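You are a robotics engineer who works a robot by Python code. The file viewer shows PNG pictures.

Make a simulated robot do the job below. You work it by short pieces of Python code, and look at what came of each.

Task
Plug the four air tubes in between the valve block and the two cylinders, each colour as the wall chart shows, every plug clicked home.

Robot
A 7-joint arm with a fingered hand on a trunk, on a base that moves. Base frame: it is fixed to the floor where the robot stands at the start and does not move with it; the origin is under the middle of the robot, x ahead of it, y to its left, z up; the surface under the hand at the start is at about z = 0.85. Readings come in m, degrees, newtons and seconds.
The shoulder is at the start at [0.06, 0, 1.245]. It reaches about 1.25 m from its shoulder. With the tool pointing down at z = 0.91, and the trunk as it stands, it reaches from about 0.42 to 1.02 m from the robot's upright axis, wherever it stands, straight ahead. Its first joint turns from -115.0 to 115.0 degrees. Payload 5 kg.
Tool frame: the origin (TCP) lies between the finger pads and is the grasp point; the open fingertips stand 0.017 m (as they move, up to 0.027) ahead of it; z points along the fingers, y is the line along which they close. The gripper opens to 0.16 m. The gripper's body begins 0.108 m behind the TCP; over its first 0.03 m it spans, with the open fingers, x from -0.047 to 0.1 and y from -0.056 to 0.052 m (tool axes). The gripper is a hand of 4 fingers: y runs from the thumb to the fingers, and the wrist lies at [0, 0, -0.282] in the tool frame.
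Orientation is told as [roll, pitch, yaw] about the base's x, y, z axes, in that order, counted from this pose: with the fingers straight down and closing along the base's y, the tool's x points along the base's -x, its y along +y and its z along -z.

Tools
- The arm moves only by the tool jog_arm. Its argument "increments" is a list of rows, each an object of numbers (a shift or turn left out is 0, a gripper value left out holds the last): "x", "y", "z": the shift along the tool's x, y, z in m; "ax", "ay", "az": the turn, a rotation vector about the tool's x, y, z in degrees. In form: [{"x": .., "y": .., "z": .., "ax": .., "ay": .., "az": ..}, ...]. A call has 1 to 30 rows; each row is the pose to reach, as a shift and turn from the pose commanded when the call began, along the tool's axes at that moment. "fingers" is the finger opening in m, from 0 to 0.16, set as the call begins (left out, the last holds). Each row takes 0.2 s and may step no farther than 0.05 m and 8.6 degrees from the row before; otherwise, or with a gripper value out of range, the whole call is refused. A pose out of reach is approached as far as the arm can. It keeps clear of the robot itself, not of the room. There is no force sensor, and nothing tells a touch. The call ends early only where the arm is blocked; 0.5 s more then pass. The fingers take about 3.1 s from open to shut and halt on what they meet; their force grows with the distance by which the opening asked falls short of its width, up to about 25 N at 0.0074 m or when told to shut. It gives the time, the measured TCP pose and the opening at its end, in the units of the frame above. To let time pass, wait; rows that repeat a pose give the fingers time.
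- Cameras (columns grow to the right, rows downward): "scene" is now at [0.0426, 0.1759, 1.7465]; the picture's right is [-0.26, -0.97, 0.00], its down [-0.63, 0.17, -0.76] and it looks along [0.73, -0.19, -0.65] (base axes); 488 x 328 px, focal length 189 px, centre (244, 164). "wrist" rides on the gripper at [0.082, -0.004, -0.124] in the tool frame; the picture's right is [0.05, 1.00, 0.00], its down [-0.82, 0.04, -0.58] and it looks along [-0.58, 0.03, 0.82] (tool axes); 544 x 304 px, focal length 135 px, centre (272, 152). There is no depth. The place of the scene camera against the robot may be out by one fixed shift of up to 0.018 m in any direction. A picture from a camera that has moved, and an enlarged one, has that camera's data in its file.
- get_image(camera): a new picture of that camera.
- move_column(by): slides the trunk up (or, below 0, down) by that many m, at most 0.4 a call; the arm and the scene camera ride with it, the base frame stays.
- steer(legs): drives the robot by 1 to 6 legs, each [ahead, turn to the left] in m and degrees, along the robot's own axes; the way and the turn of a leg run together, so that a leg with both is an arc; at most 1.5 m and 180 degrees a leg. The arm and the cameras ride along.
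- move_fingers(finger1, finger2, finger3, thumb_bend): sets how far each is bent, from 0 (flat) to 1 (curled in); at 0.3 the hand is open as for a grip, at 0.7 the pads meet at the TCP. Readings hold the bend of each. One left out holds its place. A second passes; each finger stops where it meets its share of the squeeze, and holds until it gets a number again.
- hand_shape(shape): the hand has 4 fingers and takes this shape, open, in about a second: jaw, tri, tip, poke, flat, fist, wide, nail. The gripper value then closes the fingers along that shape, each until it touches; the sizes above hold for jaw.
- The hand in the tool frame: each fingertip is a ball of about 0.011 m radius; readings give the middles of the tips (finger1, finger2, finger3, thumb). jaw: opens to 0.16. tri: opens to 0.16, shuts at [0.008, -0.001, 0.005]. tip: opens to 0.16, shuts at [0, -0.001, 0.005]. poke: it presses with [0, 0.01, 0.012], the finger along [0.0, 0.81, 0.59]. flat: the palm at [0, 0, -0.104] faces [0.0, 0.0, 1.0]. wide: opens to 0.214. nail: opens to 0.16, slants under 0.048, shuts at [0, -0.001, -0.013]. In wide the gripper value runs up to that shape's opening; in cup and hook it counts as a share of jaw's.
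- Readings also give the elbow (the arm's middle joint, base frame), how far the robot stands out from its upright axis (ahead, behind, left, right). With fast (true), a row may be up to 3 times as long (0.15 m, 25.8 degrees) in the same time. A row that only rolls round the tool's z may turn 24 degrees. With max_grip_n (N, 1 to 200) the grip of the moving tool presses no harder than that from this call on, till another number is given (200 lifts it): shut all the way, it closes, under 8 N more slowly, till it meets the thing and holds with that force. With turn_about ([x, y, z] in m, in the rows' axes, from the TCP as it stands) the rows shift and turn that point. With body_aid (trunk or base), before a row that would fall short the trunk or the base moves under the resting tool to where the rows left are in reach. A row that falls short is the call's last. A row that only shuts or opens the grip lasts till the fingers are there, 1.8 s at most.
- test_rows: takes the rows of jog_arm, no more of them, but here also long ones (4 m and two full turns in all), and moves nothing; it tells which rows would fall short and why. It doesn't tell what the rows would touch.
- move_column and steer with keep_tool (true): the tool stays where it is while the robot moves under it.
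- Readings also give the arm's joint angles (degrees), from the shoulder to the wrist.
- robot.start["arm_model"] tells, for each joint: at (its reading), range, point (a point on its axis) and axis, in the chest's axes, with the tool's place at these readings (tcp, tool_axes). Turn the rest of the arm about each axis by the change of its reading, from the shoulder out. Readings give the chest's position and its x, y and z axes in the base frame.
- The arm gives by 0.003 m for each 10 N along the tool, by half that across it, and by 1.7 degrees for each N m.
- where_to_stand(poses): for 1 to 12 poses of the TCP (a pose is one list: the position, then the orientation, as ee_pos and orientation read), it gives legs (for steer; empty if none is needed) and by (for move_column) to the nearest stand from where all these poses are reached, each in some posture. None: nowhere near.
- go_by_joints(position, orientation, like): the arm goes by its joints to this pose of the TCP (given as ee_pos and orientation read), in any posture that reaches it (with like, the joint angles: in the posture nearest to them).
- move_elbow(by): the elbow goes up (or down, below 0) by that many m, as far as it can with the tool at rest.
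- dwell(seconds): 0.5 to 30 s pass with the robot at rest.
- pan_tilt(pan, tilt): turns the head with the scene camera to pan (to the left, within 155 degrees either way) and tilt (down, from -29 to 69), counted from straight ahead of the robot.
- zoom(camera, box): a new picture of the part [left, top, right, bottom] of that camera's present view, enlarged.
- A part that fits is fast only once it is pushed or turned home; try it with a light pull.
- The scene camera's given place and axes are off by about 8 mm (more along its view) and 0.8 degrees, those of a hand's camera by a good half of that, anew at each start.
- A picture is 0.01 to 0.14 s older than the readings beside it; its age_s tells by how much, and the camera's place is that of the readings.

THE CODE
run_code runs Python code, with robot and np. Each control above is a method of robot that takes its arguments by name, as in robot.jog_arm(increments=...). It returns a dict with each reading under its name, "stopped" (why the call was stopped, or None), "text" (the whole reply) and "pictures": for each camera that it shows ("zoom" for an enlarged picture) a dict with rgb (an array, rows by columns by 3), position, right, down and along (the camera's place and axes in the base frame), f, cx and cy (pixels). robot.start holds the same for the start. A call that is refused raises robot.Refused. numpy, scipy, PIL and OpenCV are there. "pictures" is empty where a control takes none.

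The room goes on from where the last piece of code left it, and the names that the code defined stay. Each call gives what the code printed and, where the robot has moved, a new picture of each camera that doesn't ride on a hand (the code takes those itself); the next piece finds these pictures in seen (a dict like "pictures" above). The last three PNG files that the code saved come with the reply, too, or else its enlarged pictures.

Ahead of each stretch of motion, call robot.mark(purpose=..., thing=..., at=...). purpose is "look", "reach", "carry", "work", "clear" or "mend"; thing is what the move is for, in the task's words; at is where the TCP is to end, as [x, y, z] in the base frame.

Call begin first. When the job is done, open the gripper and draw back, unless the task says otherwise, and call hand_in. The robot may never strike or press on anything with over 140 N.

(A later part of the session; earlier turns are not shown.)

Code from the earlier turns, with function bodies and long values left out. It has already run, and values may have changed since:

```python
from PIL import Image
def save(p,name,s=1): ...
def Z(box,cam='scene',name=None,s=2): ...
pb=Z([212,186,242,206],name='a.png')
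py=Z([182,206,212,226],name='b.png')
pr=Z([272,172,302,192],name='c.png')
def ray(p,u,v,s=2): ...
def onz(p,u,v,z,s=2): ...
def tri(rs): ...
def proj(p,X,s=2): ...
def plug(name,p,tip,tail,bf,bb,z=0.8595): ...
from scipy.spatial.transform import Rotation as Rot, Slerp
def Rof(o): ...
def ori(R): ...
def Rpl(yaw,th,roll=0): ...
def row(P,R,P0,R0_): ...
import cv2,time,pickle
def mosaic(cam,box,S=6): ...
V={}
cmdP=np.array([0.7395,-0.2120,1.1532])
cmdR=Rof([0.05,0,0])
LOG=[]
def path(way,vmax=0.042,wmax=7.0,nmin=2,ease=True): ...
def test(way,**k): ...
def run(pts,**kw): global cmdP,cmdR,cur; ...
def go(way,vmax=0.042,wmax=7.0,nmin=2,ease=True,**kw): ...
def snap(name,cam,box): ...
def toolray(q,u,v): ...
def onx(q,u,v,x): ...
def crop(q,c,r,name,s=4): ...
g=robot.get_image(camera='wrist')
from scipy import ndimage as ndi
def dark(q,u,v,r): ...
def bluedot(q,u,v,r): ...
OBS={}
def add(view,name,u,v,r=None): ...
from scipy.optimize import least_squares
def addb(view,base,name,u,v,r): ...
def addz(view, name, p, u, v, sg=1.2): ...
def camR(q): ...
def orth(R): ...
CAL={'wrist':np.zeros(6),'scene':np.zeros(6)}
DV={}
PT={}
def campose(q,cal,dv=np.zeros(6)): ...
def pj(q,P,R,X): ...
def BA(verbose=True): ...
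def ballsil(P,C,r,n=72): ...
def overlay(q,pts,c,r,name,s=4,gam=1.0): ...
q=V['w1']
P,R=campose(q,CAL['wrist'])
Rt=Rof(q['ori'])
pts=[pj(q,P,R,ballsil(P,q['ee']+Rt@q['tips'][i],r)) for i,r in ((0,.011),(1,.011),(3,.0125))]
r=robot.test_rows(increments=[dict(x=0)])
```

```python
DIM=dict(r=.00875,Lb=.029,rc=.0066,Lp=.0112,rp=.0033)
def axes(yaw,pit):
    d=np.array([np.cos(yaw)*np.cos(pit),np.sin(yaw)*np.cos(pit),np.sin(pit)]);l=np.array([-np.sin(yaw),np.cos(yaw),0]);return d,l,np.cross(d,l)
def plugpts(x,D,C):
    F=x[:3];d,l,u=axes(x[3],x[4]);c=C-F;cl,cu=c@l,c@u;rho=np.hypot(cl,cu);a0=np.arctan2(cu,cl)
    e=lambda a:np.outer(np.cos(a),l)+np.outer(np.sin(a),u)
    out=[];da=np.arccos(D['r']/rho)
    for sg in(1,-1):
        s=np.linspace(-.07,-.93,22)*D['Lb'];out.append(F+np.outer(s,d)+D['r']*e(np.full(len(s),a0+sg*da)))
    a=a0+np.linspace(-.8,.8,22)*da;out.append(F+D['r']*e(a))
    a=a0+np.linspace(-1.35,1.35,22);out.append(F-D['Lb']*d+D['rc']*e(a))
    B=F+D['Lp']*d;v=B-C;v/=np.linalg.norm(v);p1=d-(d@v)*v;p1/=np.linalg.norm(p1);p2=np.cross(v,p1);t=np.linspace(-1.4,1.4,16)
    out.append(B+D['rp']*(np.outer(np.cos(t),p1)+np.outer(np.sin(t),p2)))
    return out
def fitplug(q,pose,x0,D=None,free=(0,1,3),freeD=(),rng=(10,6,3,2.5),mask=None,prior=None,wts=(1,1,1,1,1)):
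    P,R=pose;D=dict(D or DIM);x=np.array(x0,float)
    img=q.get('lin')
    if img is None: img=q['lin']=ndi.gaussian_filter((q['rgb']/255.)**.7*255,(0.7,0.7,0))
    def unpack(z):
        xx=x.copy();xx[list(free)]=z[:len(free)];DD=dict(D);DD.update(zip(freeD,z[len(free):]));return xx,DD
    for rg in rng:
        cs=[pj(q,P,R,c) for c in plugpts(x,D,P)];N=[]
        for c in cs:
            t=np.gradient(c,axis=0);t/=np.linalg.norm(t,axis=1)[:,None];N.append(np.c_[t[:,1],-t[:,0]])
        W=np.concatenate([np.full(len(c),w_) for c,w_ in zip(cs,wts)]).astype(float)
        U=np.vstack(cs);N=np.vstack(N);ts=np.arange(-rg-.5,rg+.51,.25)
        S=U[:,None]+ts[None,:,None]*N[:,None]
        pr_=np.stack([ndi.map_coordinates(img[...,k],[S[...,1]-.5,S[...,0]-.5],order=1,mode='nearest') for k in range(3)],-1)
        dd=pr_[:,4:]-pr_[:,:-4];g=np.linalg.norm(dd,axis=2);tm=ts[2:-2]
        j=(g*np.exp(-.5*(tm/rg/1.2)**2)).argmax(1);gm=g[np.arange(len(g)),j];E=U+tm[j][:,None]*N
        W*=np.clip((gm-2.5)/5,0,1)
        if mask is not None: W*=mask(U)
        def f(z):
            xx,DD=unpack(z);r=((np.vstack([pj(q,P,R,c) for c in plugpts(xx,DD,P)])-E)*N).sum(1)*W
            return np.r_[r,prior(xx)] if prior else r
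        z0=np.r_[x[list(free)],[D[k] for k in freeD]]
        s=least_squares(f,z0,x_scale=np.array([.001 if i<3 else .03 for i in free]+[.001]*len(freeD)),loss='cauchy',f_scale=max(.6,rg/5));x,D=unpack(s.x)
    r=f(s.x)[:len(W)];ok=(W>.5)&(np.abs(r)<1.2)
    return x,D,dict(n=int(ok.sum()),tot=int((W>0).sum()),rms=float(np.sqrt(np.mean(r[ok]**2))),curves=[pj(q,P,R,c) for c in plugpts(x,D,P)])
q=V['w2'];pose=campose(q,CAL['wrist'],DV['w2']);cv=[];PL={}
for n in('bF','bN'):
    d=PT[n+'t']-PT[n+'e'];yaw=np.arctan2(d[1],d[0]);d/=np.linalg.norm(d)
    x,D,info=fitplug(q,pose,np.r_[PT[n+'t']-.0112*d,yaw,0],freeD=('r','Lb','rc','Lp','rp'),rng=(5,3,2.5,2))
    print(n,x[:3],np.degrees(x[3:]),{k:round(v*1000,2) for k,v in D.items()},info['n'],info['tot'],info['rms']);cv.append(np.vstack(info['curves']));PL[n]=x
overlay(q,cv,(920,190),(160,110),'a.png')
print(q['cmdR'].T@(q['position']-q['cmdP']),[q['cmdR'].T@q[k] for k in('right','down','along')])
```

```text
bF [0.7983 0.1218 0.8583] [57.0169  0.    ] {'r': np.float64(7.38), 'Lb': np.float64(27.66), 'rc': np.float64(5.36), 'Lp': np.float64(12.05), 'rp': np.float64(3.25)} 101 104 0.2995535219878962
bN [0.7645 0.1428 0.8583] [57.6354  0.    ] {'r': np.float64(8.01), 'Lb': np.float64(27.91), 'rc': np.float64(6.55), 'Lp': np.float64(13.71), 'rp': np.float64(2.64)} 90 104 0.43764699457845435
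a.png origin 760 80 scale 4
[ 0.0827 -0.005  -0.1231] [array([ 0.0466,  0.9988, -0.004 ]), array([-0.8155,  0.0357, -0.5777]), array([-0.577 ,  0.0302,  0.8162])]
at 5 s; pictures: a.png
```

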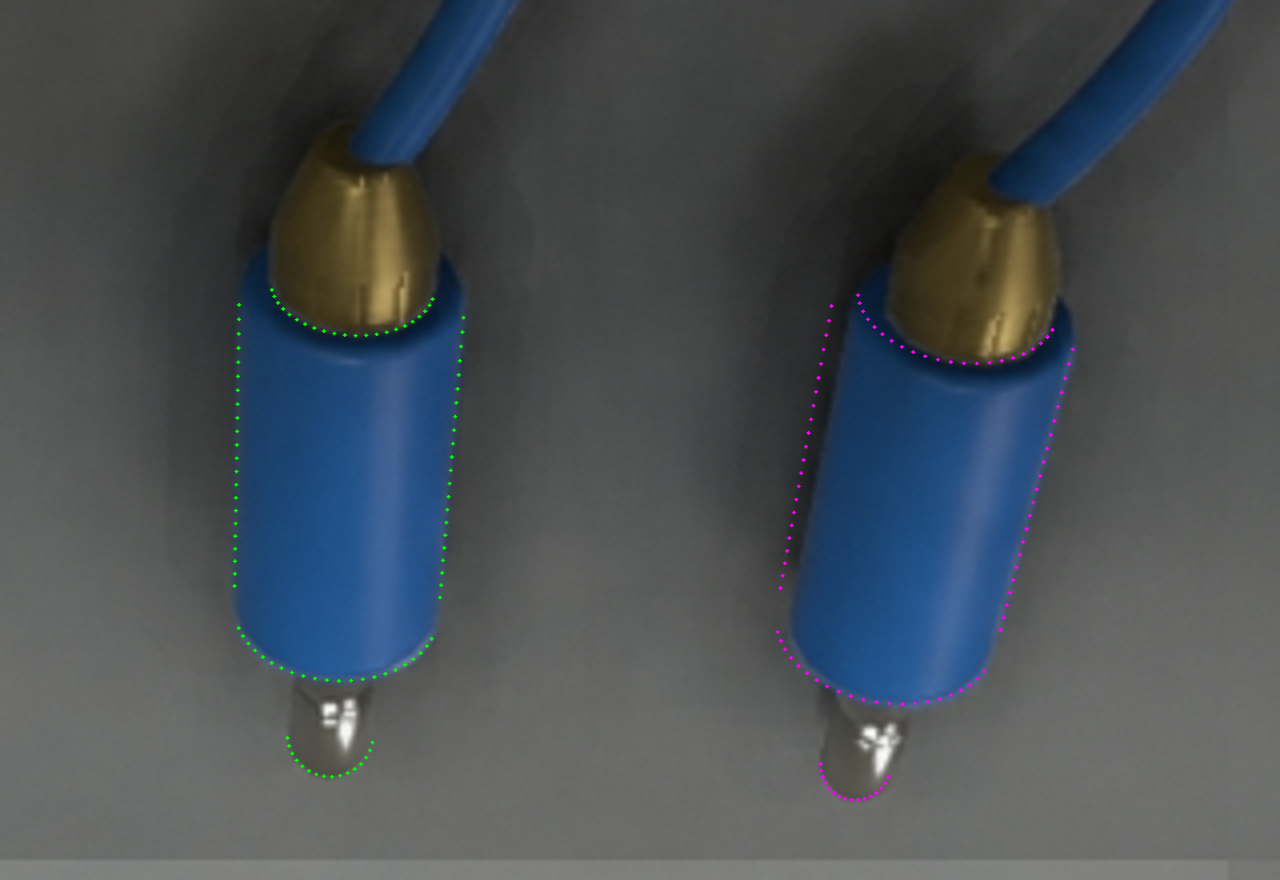

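```python
DIM=dict(r=.0074,Lb=.0278,rc=.0054,Lp=.0121,rp=.0031)
ZT=0.8506;ZP=0.858
def grasp_pose(x,th=20,roll=0,s=-.0155,dz=0,dy=0):
    d,l,u=axes(x[3],0);R=Rpl(np.degrees(x[3]),th,roll)
    c=x[:3]+s*d+dy*l;c[2]=ZT+.012+dz
    return c-R@np.array([0,-.0002,.0052]),R
Pg,Rg=grasp_pose(PL['bF'],dy=-.001);print(Pg,Rg)
robot.mark(purpose='reach',thing='blue tube plug',at=list(map(float,Pg)))
go([(Pg+[0,0,.016],Rg)],vmax=.025,fingers=0.020)
q=snap('w3','wrist',[225,112,314,210]);save(q,'a.png',2)
```

```text
[0.7896 0.1068 0.8675] [[-0.5116 -0.8388  0.1862]
 [-0.7882  0.5444  0.2869]
 [-0.342   0.     -0.9397]]
t 5.9 pos [0.789, 0.1068, 0.8818] ori [0.4, -20.1, 56.5] err mm [-0.6 -0.  -1.7] deg [ 0.29  0.26 -0.38] w 0.0207 
  tips [-0.0005, 0.0189, 0.0059] [0.0002, -0.0243, 0.0043] q [21.2, 48.1, 28.4, 120.0, -31.3, 6.4, -119.0]
at 6 s; pictures: scene, a.png
```

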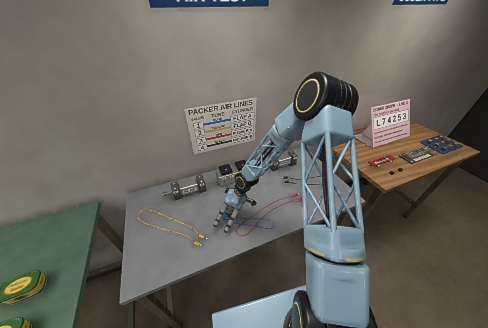

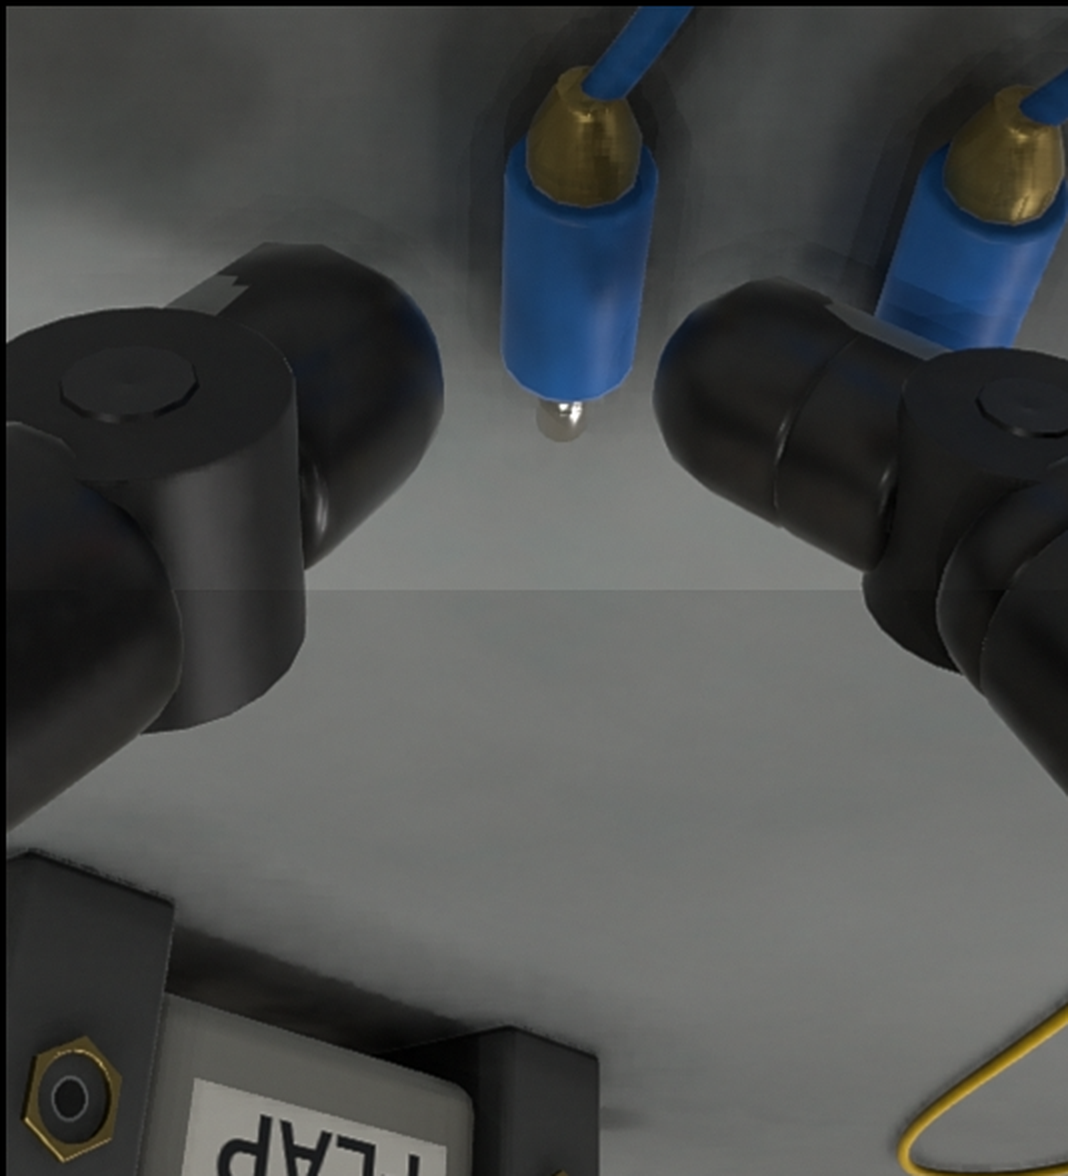

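```python
def camtool():
    ks=[k for k in V if V[k]['cam']=='wrist' and k[-1]!='b']
    ps=np.array([Rof(V[k]['ori']).T@(V[k]['position']-V[k]['ee']) for k in ks])
    Rm=Rot.from_matrix([Rof(V[k]['ori']).T@orth(camR(V[k])) for k in ks]).mean().as_matrix()
    return ps,Rm
ps,CR=camtool();print(ps,CR.T)
CP=np.array([.082,-.0043,-.1236])
def toolpose(q):   # tool pose implied by the picture's camera pose
    R=orth(camR(q))@CR.T;return q['position']-R@CP,R
def fingermask(q,pose,tips,m=.002):
    Pt,Rt=toolpose(q);polys=[]
    for i,r,dr in((1,.011,[0,.65,-.76]),(3,.0125,[0,-.42,-.9])):
        c=np.array(tips[i]);pts=np.vstack([pj(q,*pose,ballsil(pose[0],Pt+Rt@(c+k*np.array(dr)),r+m)) for k in(0,.03)])
        polys.append(cv2.convexHull(pts.astype(np.float32)))
    return lambda U:np.array([all(cv2.pointPolygonTest(p,(float(u),float(v)),False)<0 for p in polys) for u,v in U],float)
q=V['w3'];pose=campose(q,CAL['wrist']);Pt,Rt=toolpose(q)
print('tool by cam',Pt,ori(Rt),'cmd',cmdP,ori(cmdR))
x,D,info=fitplug(q,pose,PL['bF'],free=(0,1,2,3),mask=fingermask(q,pose,q['tips']))
print(x[:3],np.degrees(x[3:]),info['n'],info['tot'],info['rms'])
x,D,info=fitplug(q,pose,x,free=(0,1,2,3,4),mask=fingermask(q,pose,q['tips']),rng=(3,2))
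print(x[:3],np.degrees(x[3:]),info['n'],info['tot'],info['rms'])
d,l,u=axes(x[3],0)
for i in(1,3):
    t=Pt+Rt@q['tips'][i]-x[:3];print('tip',i,np.round([t@d*1e3,t@l*1e3,t[2]*1e3],1))
overlay(q,[np.vstack(info['curves'])]+[pj(q,*pose,ballsil(pose[0],Pt+Rt@q['tips'][i],r)) for i,r in ((1,.011),(3,.0125))],(285,140),(190,130),'a.png',3)
```

```text
[[ 0.0801 -0.005  -0.1225]
 [ 0.0829 -0.0047 -0.1222]
 [ 0.0814 -0.0057 -0.1237]
 [ 0.0808 -0.004  -0.1244]] [[ 0.0519  0.9987 -0.0003]
 [-0.8152  0.0422 -0.5777]
 [-0.5769  0.0302  0.8163]]
tool by cam [0.7891 0.1076 0.8827] [  0.3476 -20.011   56.5988] cmd [0.7896 0.1068 0.8835] [  0.     -20.      57.0169]
[0.7984 0.1239 0.8586] [56.8251  0.    ] 92 103 0.3381055342428904
[0.7983 0.1236 0.8588] [56.8469 -0.1623] 92 103 0.3136197649211947
tip 1 [-15.9  17.8  18.7]
tip 3 [-17.2 -25.4  19.7]
a.png origin 95 10 scale 3
at 6 s; pictures: a.png
```

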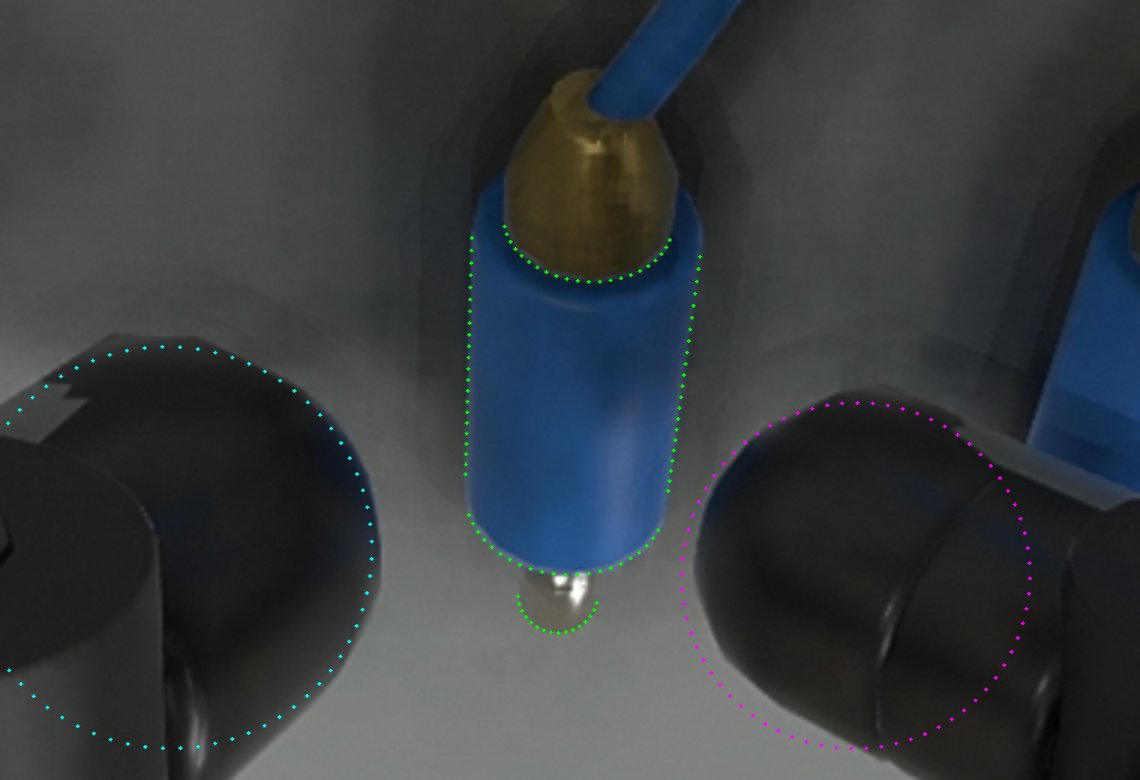

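```python
go([(cmdP+[0,0,-.0152]+.0004*l,cmdR)],vmax=.007)
robot.mark(purpose='reach',thing='blue tube plug',at=list(map(float,cmdP)))
r=run([(cmdP,cmdR)],fingers=0.0)
q=snap('w4','wrist',[225,112,314,161]);save(q,'a.png',2)
```

```text
t 7.1 pos [0.7893, 0.1045, 0.8695] ori [-0.2, -20.3, 56.9] err mm [ 0.  -2.6  1.2] deg [ 0.15 -0.32 -0.19] w 0.0209 
  tips [0.0001, 0.0197, 0.006] [-0.0007, -0.0215, 0.0037] q [19.7, 48.9, 26.6, 119.7, -31.8, 4.7, -118.7]
t 8.6 pos [0.7892, 0.1049, 0.8696] ori [-0.4, -20.3, 57.3] err mm [-0.1 -2.2  1.3] deg [ 0.05 -0.48  0.15] w 0.0077 
  tips [-0.0003, 0.0112, 0.0062] [-0.0006, -0.017, 0.0035] q [19.8, 48.9, 26.7, 119.8, -32.1, 4.6, -118.9]
at 9 s; pictures: scene, a.png
```

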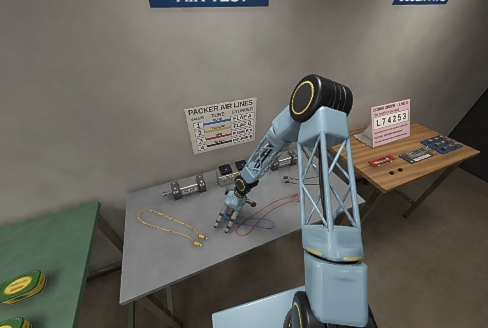

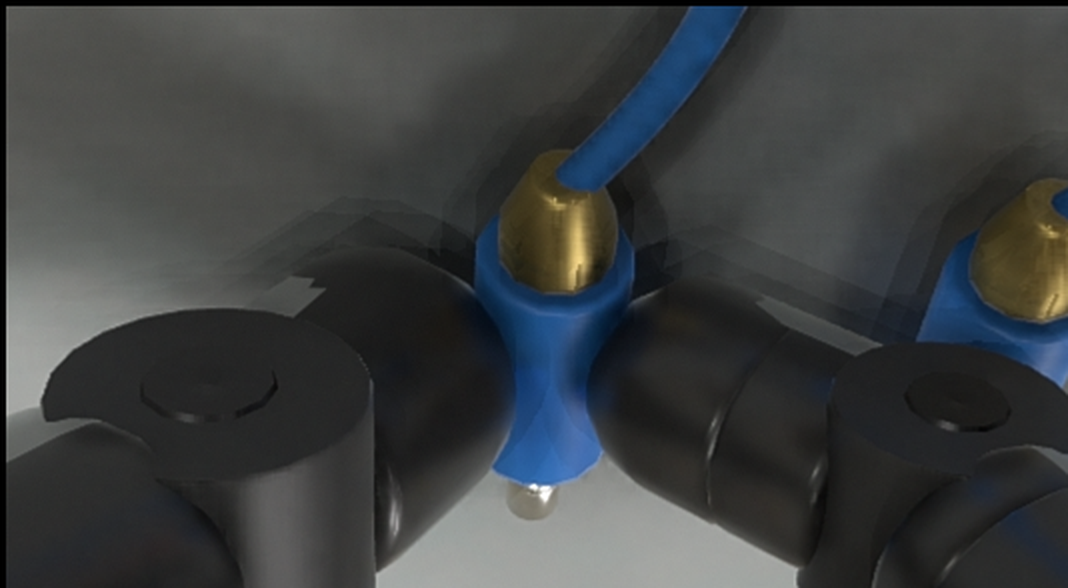

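```python
def inhand(q,x0,name='a.png',free=(0,1,2,3,4),rng=(10,6,3,2.5),c=None,rr=(190,130),gam=.7,extra=[],**k):
    pose=campose(q,CAL['wrist']);Pt,Rt=toolpose(q)
    x,D,info=fitplug(q,pose,x0,free=free,mask=fingermask(q,pose,q['tips']),rng=rng,**k)
    print('plug',x[:3],np.round(np.degrees(x[3:]),2),info['n'],info['tot'],round(info['rms'],2))
    d,l,u=axes(x[3],x[4])
    for i in(1,3):
        t=Pt+Rt@q['tips'][i]-x[:3];print(' tip',i,np.round([t@d*1e3,t@l*1e3,t@u*1e3],1),end='')
    print('\n in tool',np.round(Rt.T@(x[:3]-Pt)*1e3,1),Rt.T@d)
    if c is None: c=pj(q,*pose,x[:3]-.014*d)[0]
    if name: overlay(q,[np.vstack(info['curves'])]+[pj(q,*pose,ballsil(pose[0],Pt+Rt@q['tips'][i],r)) for i,r in ((1,.011),(3,.0125))]+extra,c,rr,name,3,gam)
    return x
q=V['w4'];print(toolpose(q)[0],ori(toolpose(q)[1]))
x0=x.copy();x0[:3]-=.003*l
x4=inhand(q,x0,free=(0,1,3),rng=(16,10,5));x4=inhand(q,x4,rng=(5,3,2.5))
s=snap('s4','scene',[205,195,260,240]);save(s,'b.png',3)
Image.fromarray(q['full']).resize((1088,608),Image.LANCZOS).save('c.png')
```

```text
[0.7891 0.1074 0.8696] [ -0.42   -20.1952  57.3803]
plug [0.7992 0.1193 0.8588] [56.13 -0.16] 31 47 0.54
 tip 1 [-13.3  12.9   5. ] tip 3 [-13.4 -15.3   7.8]
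 in tool [-10.8  -1.9  15.5] [-0.9373 -0.0192  0.3479]
a.png origin 83 41 scale 3
plug [0.8023 0.1243 0.8546] [56.22  1.24] 44 48 0.5
 tip 1 [-18.9  12.8   9.6] tip 3 [-19.  -15.4  12.4]
 in tool [-14.8  -1.9  21.4] [-0.9456 -0.0179  0.325 ]
a.png origin 83 42 scale 3
at 9 s; pictures: a.png, b.png, c.png
```

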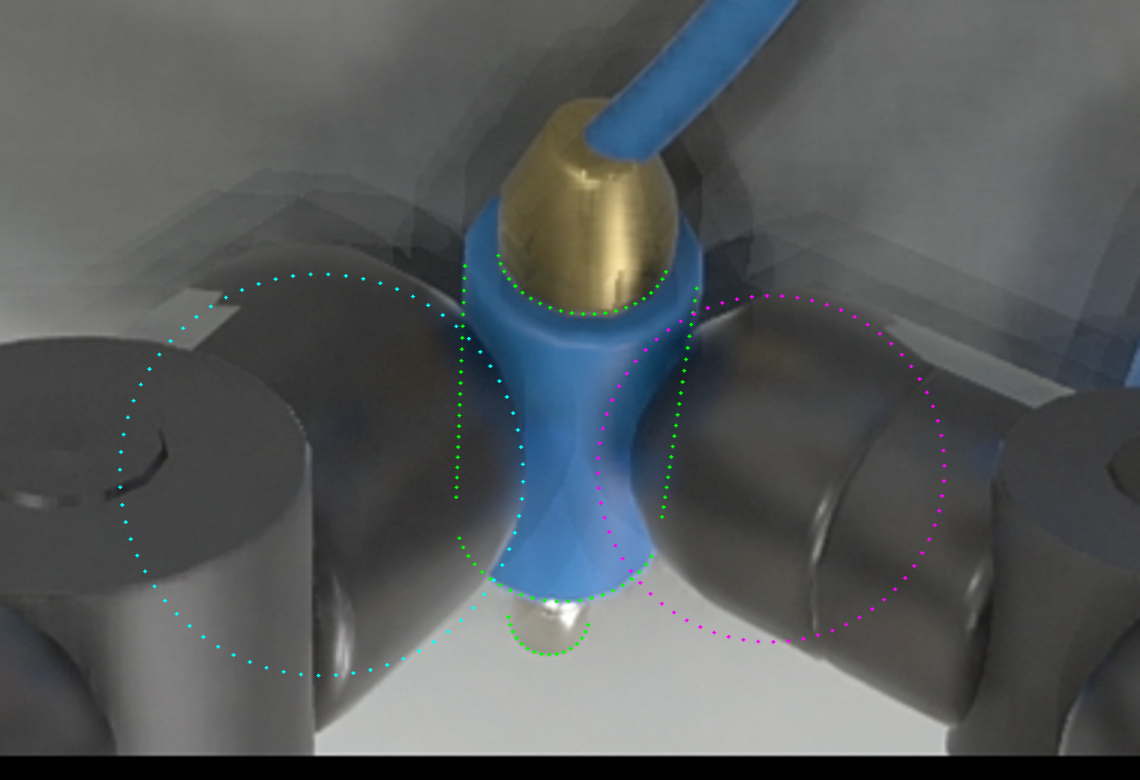

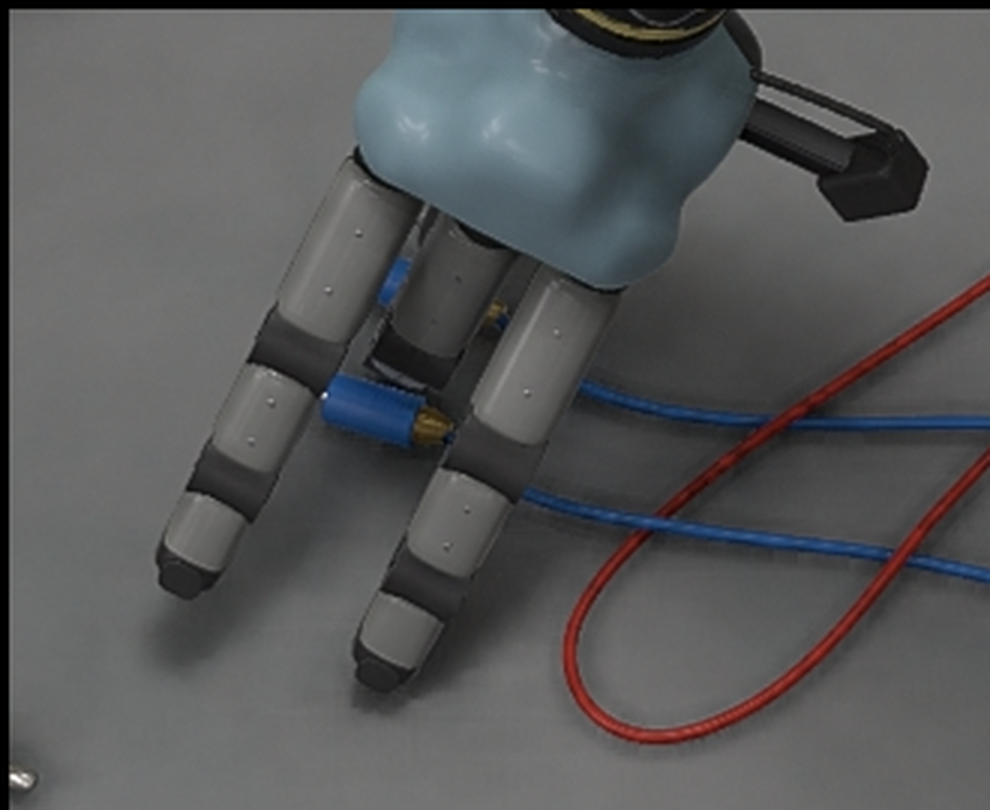

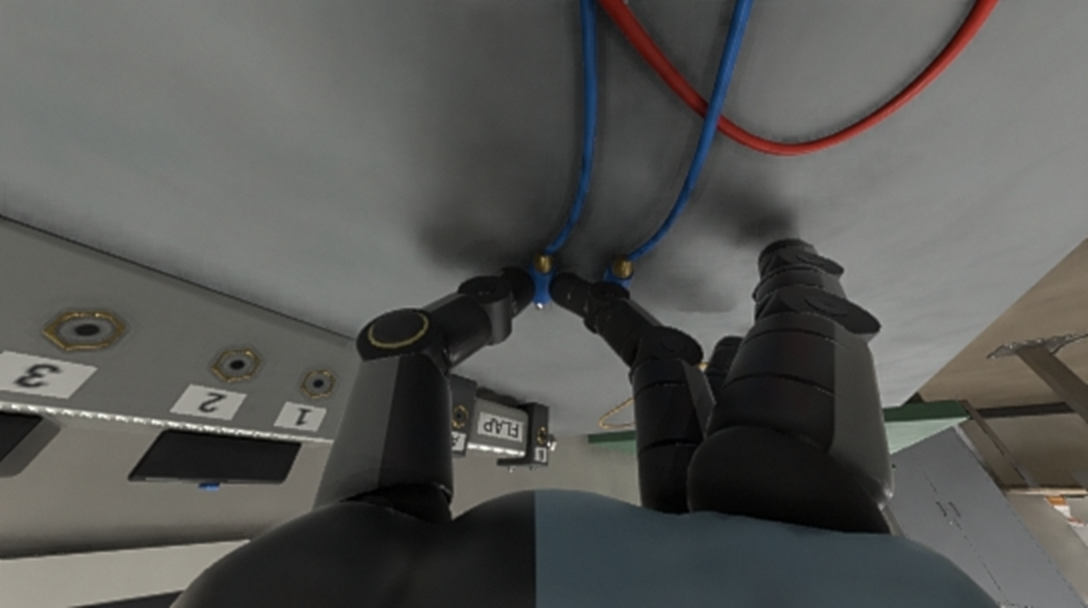

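```python
for P_,R_,r in LOG: 
    R=Rof(r['orientation']);print(r['bend'],r['width'],r['fingertips']);print('   z',[round(float((np.array(r['ee_pos'])+R@t)[2]),4) for t in r['fingertips']])
q=snap('w4b','wrist',[300,100,460,190]);save(q,'a.png')
```

```text
[0.02, 0.62, 0.02, 0.56] 0.0452 [[0.0306, 0.122, -0.0128], [-0.0009, 0.0269, 0.0056], [-0.0301, 0.1228, -0.0128], [-0.0007, -0.0417, 0.0047]]
   z [0.951, 0.9441, 0.9717, 0.9447]
[0.03, 0.66, 0.04, 0.64] 0.0207 [[0.0302, 0.1217, -0.0117], [-0.0005, 0.0189, 0.0059], [-0.0295, 0.1208, -0.0114], [0.0002, -0.0243, 0.0043]]
   z [0.8832, 0.8766, 0.9034, 0.8775]
[0.02, 0.65, 0.02, 0.65] 0.0209 [[0.0299, 0.1239, -0.015], [0.0001, 0.0197, 0.006], [-0.03, 0.123, -0.0129], [-0.0007, -0.0215, 0.0037]]
   z [0.8728, 0.8638, 0.8916, 0.8663]
[0.1, 0.69, 0.07, 0.67] 0.0077 [[0.0303, 0.115, -0.0068], [-0.0003, 0.0112, 0.0062], [-0.0293, 0.1185, -0.0087], [-0.0006, -0.017, 0.0035]]
   z [0.8647, 0.8638, 0.8871, 0.8666]
at 9 s; pictures: a.png
```

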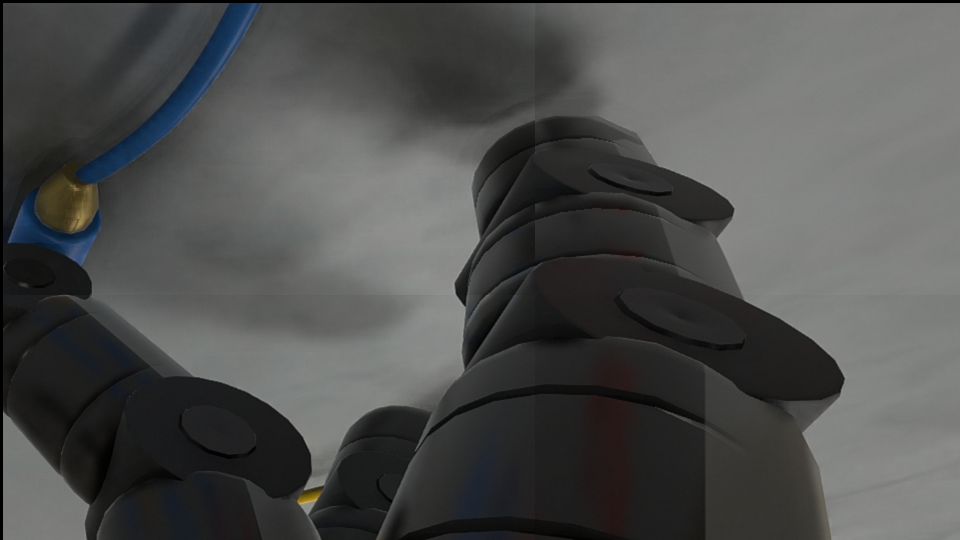

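```python
robot.mark(purpose='carry',thing='blue tube plug',at=[float(cmdP[0]),float(cmdP[1]),float(cmdP[2]+.032)])
r=go([(cmdP+[0,0,.032],cmdR)],vmax=.008);print(r['fingertips'],r['bend'])
q=snap('w5','wrist',[225,105,314,154]);save(q,'a.png',2)
```

```text
t 10.1 pos [0.7891, 0.1056, 0.8986] ori [0.0, -20.2, 57.1] err mm [-0.2 -1.5 -1.7] deg [ 0.17 -0.11  0.08] w 0.0 
  tips [0.0006, 0.0079, 0.0072] [0.0004, -0.0124, 0.0046] q [22.5, 46.5, 30.1, 120.5, -31.7, 7.7, -118.8]
[[0.0296, 0.124, -0.0142], [0.0006, 0.0079, 0.0072], [-0.0303, 0.1235, -0.0151], [0.0004, -0.0124, 0.0046]] [0.02, 0.71, 0.02, 0.7]
at 10 s; pictures: scene, a.png
```

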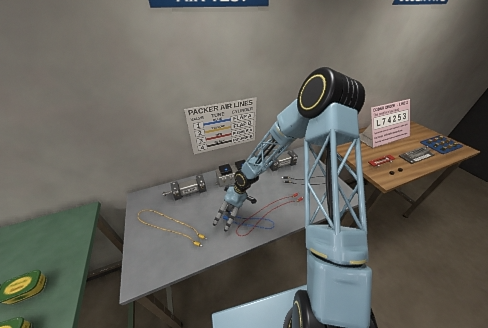

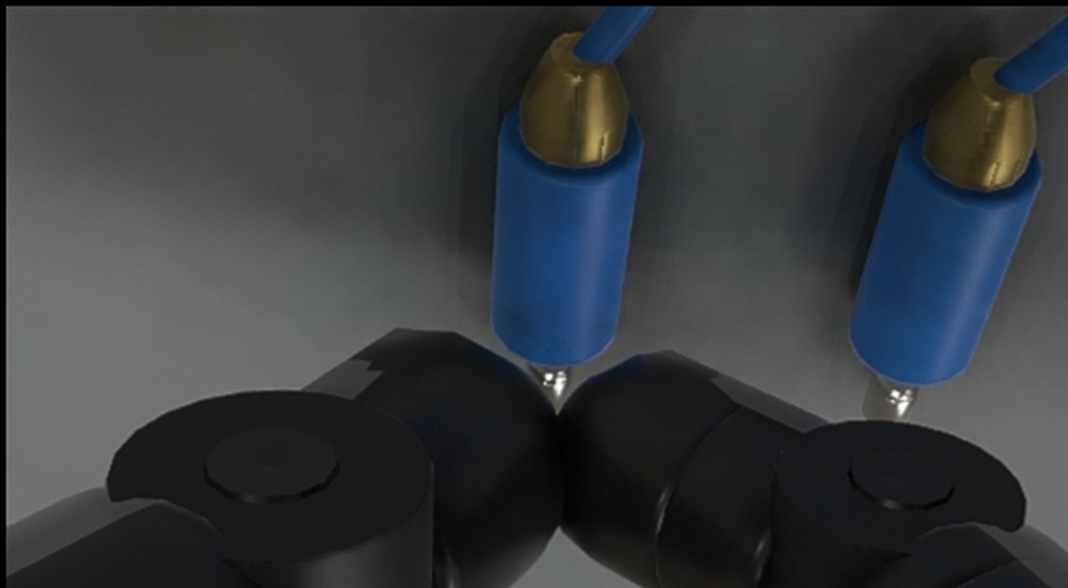

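```python
robot.mark(purpose='mend',thing='blue tube plug',at=list(map(float,cmdP)))
cur=robot.hand_shape(shape='nail');print(cur['text'])
r=run([(cmdP,cmdR)],fingers=0.025);print(r['fingertips'],r['bend'])
time.sleep(1.5)
q=snap('w6','wrist',[190,100,368,198]);save(q,'a.png',1.5)
s=snap('s6','scene',[205,195,260,240]);save(s,'b.png',3)
r=robot.test_rows(increments=[dict(x=0)]);print([np.round(cmdR.T@(np.array(t)-cmdP),4) for t in r['fingertips at the last pose, as now bent (base frame)']])
```

```text
time_s: 11.0
ee_pos: [0.7891, 0.1056, 0.8986]
orientation: [0.0, -20.2, 57.1]
width: 0.1599
shape: nail
bend: [0.01, 0.32, 0.03, 0.31]
fingertips: [[0.0296, 0.124, -0.0142], [0.0, 0.0859, 0.0079], [-0.0304, 0.1234, -0.0138], [-0.0006, -0.0863, 0.0067]]
joint angles: [22.5, 46.5, 30.1, 120.5, -31.7, 7.7, -118.8]
elbow: [0.5571, -0.1288, 1.5615]
trunk travel left (down, up): [-0.6, 0.39]
robot x, y, heading: [0.1303, 0.0006, -0.2]
stands out: [0.754, 0.31, 0.35, 0.35]
chest position: [0.1306, 0.0007, 1.2444]
chest axes: [[1.0, 0.0, -0.0001], [0.0, 1.0, 0.0], [0.0001, 0.0, 1.0]]
head pan, tilt: [-14.9, 40.7]
t 14.1 pos [0.7891, 0.1056, 0.8985] ori [0.0, -20.2, 57.1] err mm [-0.2 -1.5 -1.8] deg [ 0.17 -0.11  0.08] w 0.0257 
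  tips [0.0003, 0.0216, -0.0117] [0.0002, -0.027, -0.0137] q [22.5, 46.5, 30.1, 120.5, -31.7, 7.7, -118.8]
[[0.0304, 0.1221, -0.0121], [0.0003, 0.0216, -0.0117], [-0.0301, 0.1219, -0.0125], [0.0002, -0.027, -0.0137]] [0.03, 0.7, 0.03, 0.54]
[array([ 0.0309,  0.1221, -0.011 ]), array([ 0.0004,  0.0213, -0.0116]), array([-0.0292,  0.1217, -0.0114]), array([ 0.0009, -0.0269, -0.0128])]
at 14 s; pictures: scene, a.png, b.png
```

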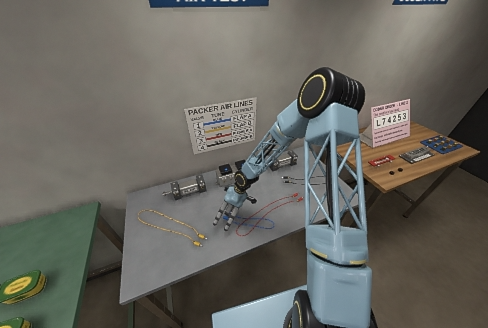

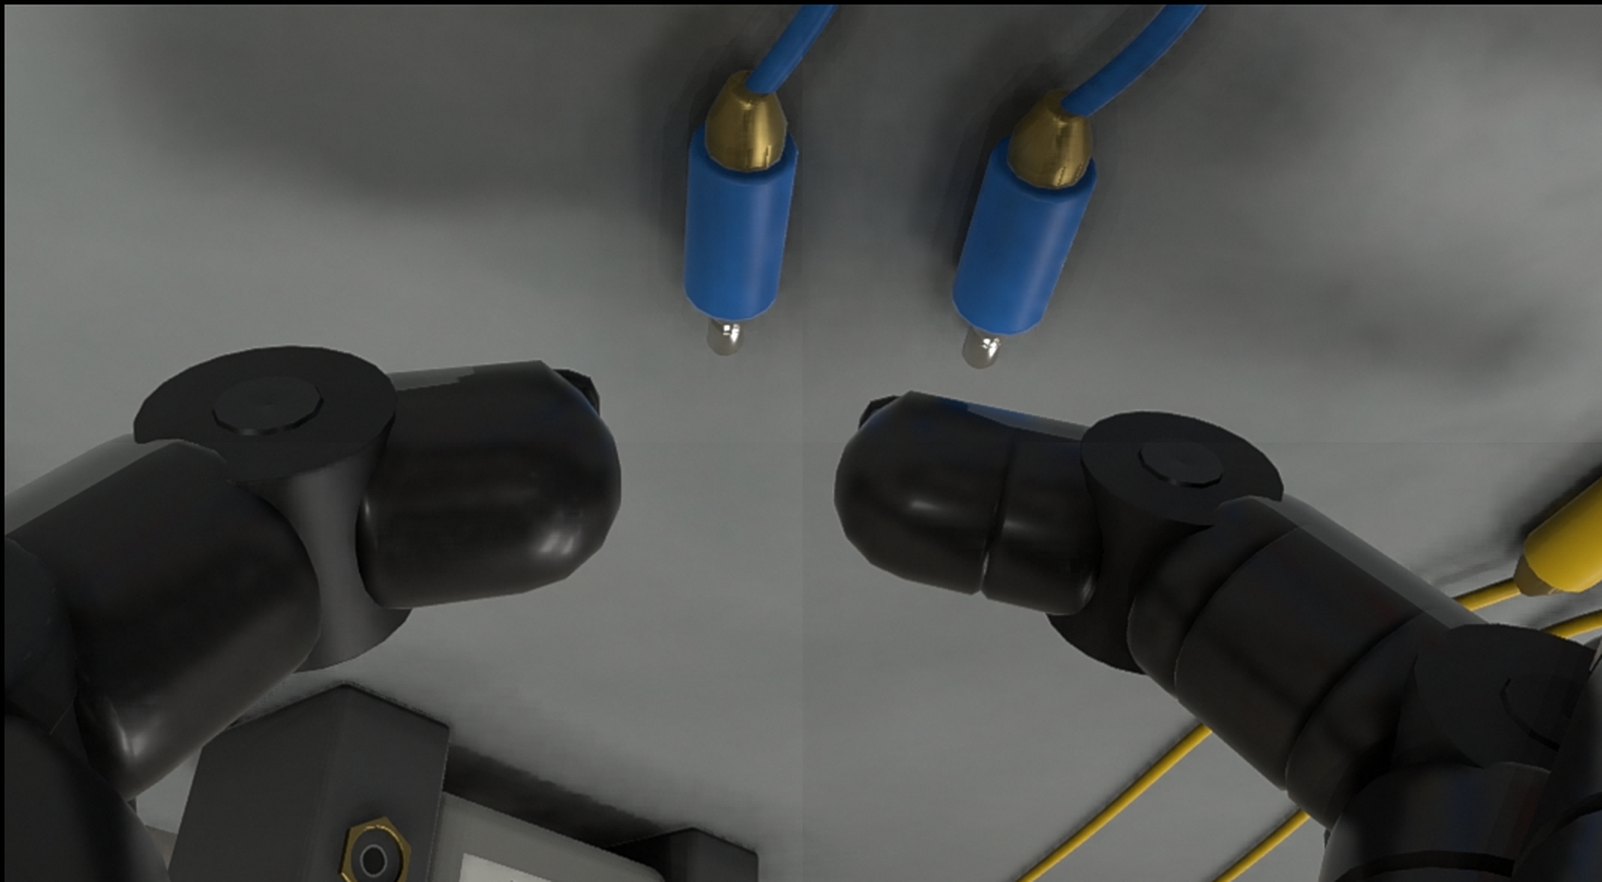

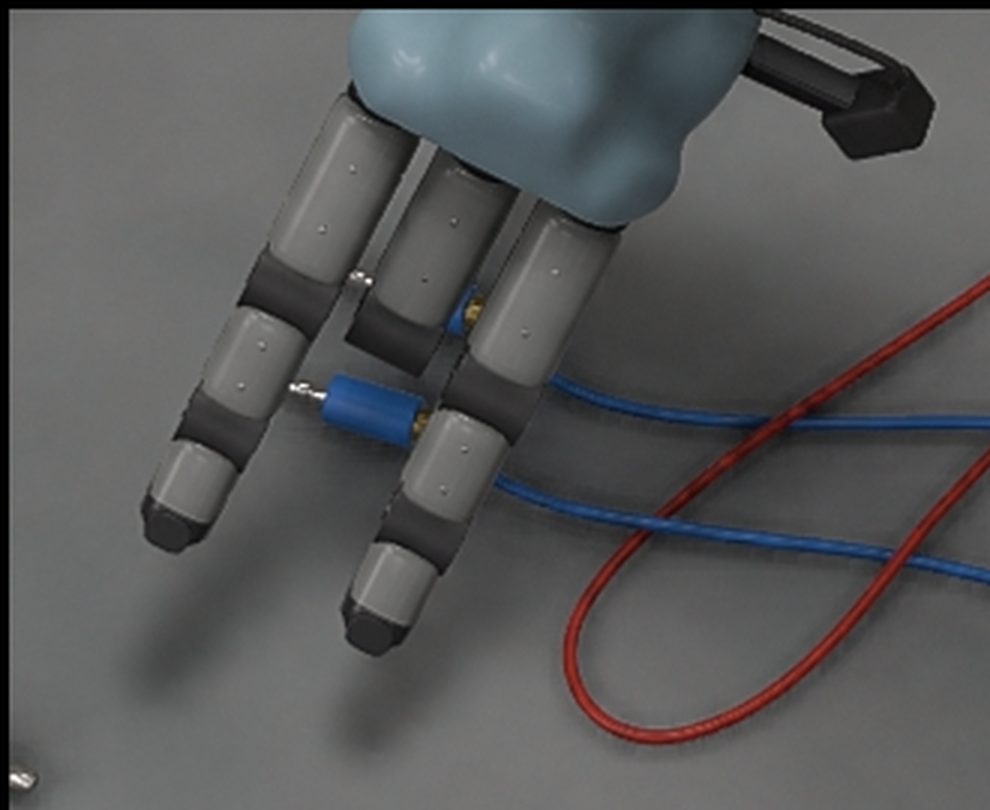

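```python
def tray(q,u,v):
    d=CR@np.array([(u-q['cx'])/q['f'],(v-q['cy'])/q['f'],1]);return CP,d/np.linalg.norm(d)
def onx(q,u,v,x):
    o,d=tray(q,u,v);return np.round((o+d*(x-o[0])/d[0])*1000,1)
q=V['w6']
for n,u,v,x in [('f dip',1182,463,.012),('f dip e',1283,490,.012),('f dip e2',1081,452,.012),('f dip top',1160,412,.012),('f dip back edge bottom',1140,673,-.012),('t dip',267,403,.014),('t dip e',135,425,.014),('t dip e2',396,390,.014),('t dip top',290,346,.014),('t dip back bottom',310,670,-.014),('f nail near',878,399,.005),('f nail',862,418,0),('t nail near',585,372,.005),('t nail',599,398,0),('f corner',912,391,.005),('t corner',542,361,.005),('f inner',835,490,0),('t inner',621,485,0)]:
    print(n,onx(q,u/1.5,v/1.5,x))
def tproj(q,X):
    v=(np.atleast_2d(X)-CP)@CR;return np.c_[q['cx']+q['f']*v[:,0]/v[:,2],q['cy']+q['f']*v[:,1]/v[:,2]]
overlay(q,[tproj(q,ballsil(CP,np.array(c),r)) for c,r in (([0,.0215,-.0117],.011),([0,-.027,-.0135],.0125))],(490,320),(190,110),'a.png',4,.55)
crop(V['s0'],(1000,130),(140,120),'b.png',4)
x6=inhand(q,x4*0+np.r_[.7992,.1193,.858,np.radians(56.2),0],name=None,free=(0,1,3),rng=(16,10,5,3));x6=inhand(q,x6,name=None,rng=(3,2.5))
xn=inhand(q,PL['bN'],name=None,free=(0,1,3),rng=(16,10,5,3))
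```

```text
f dip [ 12.   45.7 -20.3]
f dip e [ 12.   54.9 -24.4]
f dip e2 [ 12.   35.4 -19. ]
f dip top [ 12.   46.2 -10.4]
f dip back edge bottom [-12.   45.4 -26.8]
t dip [ 14.  -48.6 -19.5]
t dip e [ 14.  -59.8 -24.4]
t dip e2 [ 14.  -36.4 -15.9]
t dip top [ 14.  -49.7  -7.9]
t dip back bottom [-14.  -45.7 -29.1]
f nail near [ 5.  16.7  1.1]
f nail [ 0.  15.6  4.5]
t nail near [  5.  -19.    4.3]
t nail [  0.  -17.6   6.5]
f corner [ 5.  21.1  3.3]
t corner [  5.  -24.6   6.5]
f inner [  0.   11.2 -11.1]
t inner [  0.  -13.4 -11.9]
a.png origin 300 210 scale 4
b.png origin 860 10 scale 4
plug [0.8004 0.1224 0.858 ] [55.99  0.  ] 91 104 0.53
 tip 1 [-24.1  22.   52.5] tip 3 [-23.7 -26.7  54.5]
 in tool [-3.9 -0.8 45.7] [-0.9394 -0.0207  0.3423]
plug [0.8    0.1218 0.8587] [55.99 -0.24] 96 104 0.51
 tip 1 [-23.6  22.   51.8] tip 3 [-23.2 -26.6  53.7]
 in tool [-3.4 -0.9 44.9] [-0.9379 -0.0207  0.3463]
plug [0.7651 0.145  0.8583] [57.  0.] 92 104 0.55
 tip 1 [-23.4 -19.6  52.2] tip 3 [-23.8 -68.2  54.2]
 in tool [-3.9 41.1 45.4] [-0.9396 -0.0031  0.3423]
at 14 s; pictures: a.png, b.png
```

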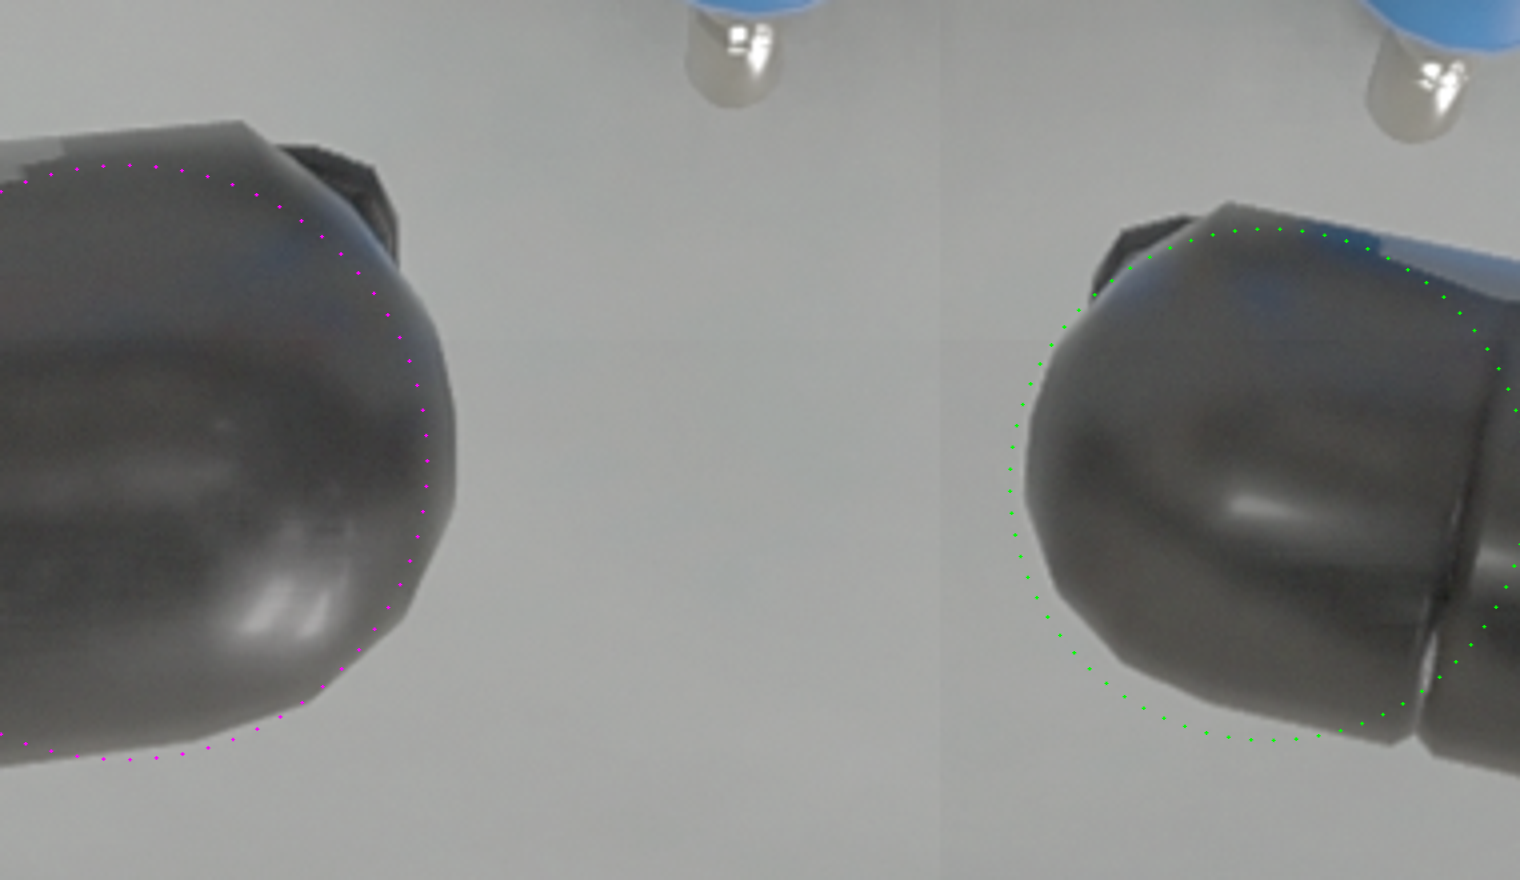

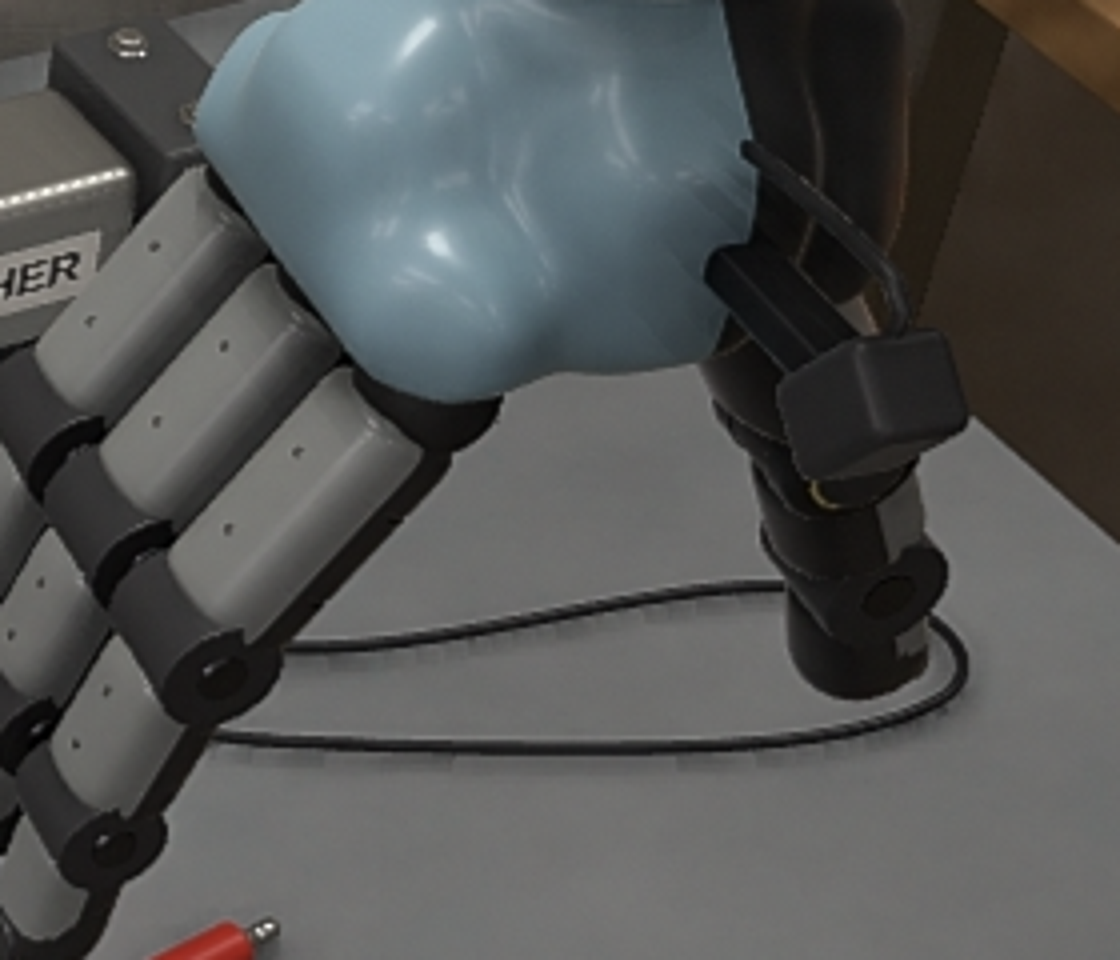

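```python
xb=np.r_[.8004,.1222,.858,np.radians(56.0),0];d,l,u=axes(xb[3],0)
Rg=Rpl(56.0,0,0.5);print(Rg@[0,1,0])
c=xb[:3]-.0185*d-.001*l;c[2]=.8605
robot.mark(purpose='mend',thing='blue tube plug',at=list(map(float,c-.022*l)))
go([(c+[0,0,.018],Rpl(56,4,0.5)),(c+[0,0,.003],Rg),(c-.004*l,Rg),(c-.022*l,Rg)],vmax=.008,wmax=6)
q=snap('w7','wrist',[205,105,340,200]);save(q,'a.png',2)
```

```text
[-0.829   0.5592  0.0087]
t 16.4 pos [0.8083, 0.093, 0.8597] ori [0.3, 0.1, 56.1] err mm [-0.8 -1.  -0.8] deg [-0.19 -0.11  0.1 ] w 0.0247 
  tips [-0.0006, 0.0231, -0.0123] [-0.0003, -0.0249, -0.0138] q [5.5, 49.8, 17.8, 108.1, -30.3, 27.0, -112.4]
at 16 s; pictures: scene, a.png
```

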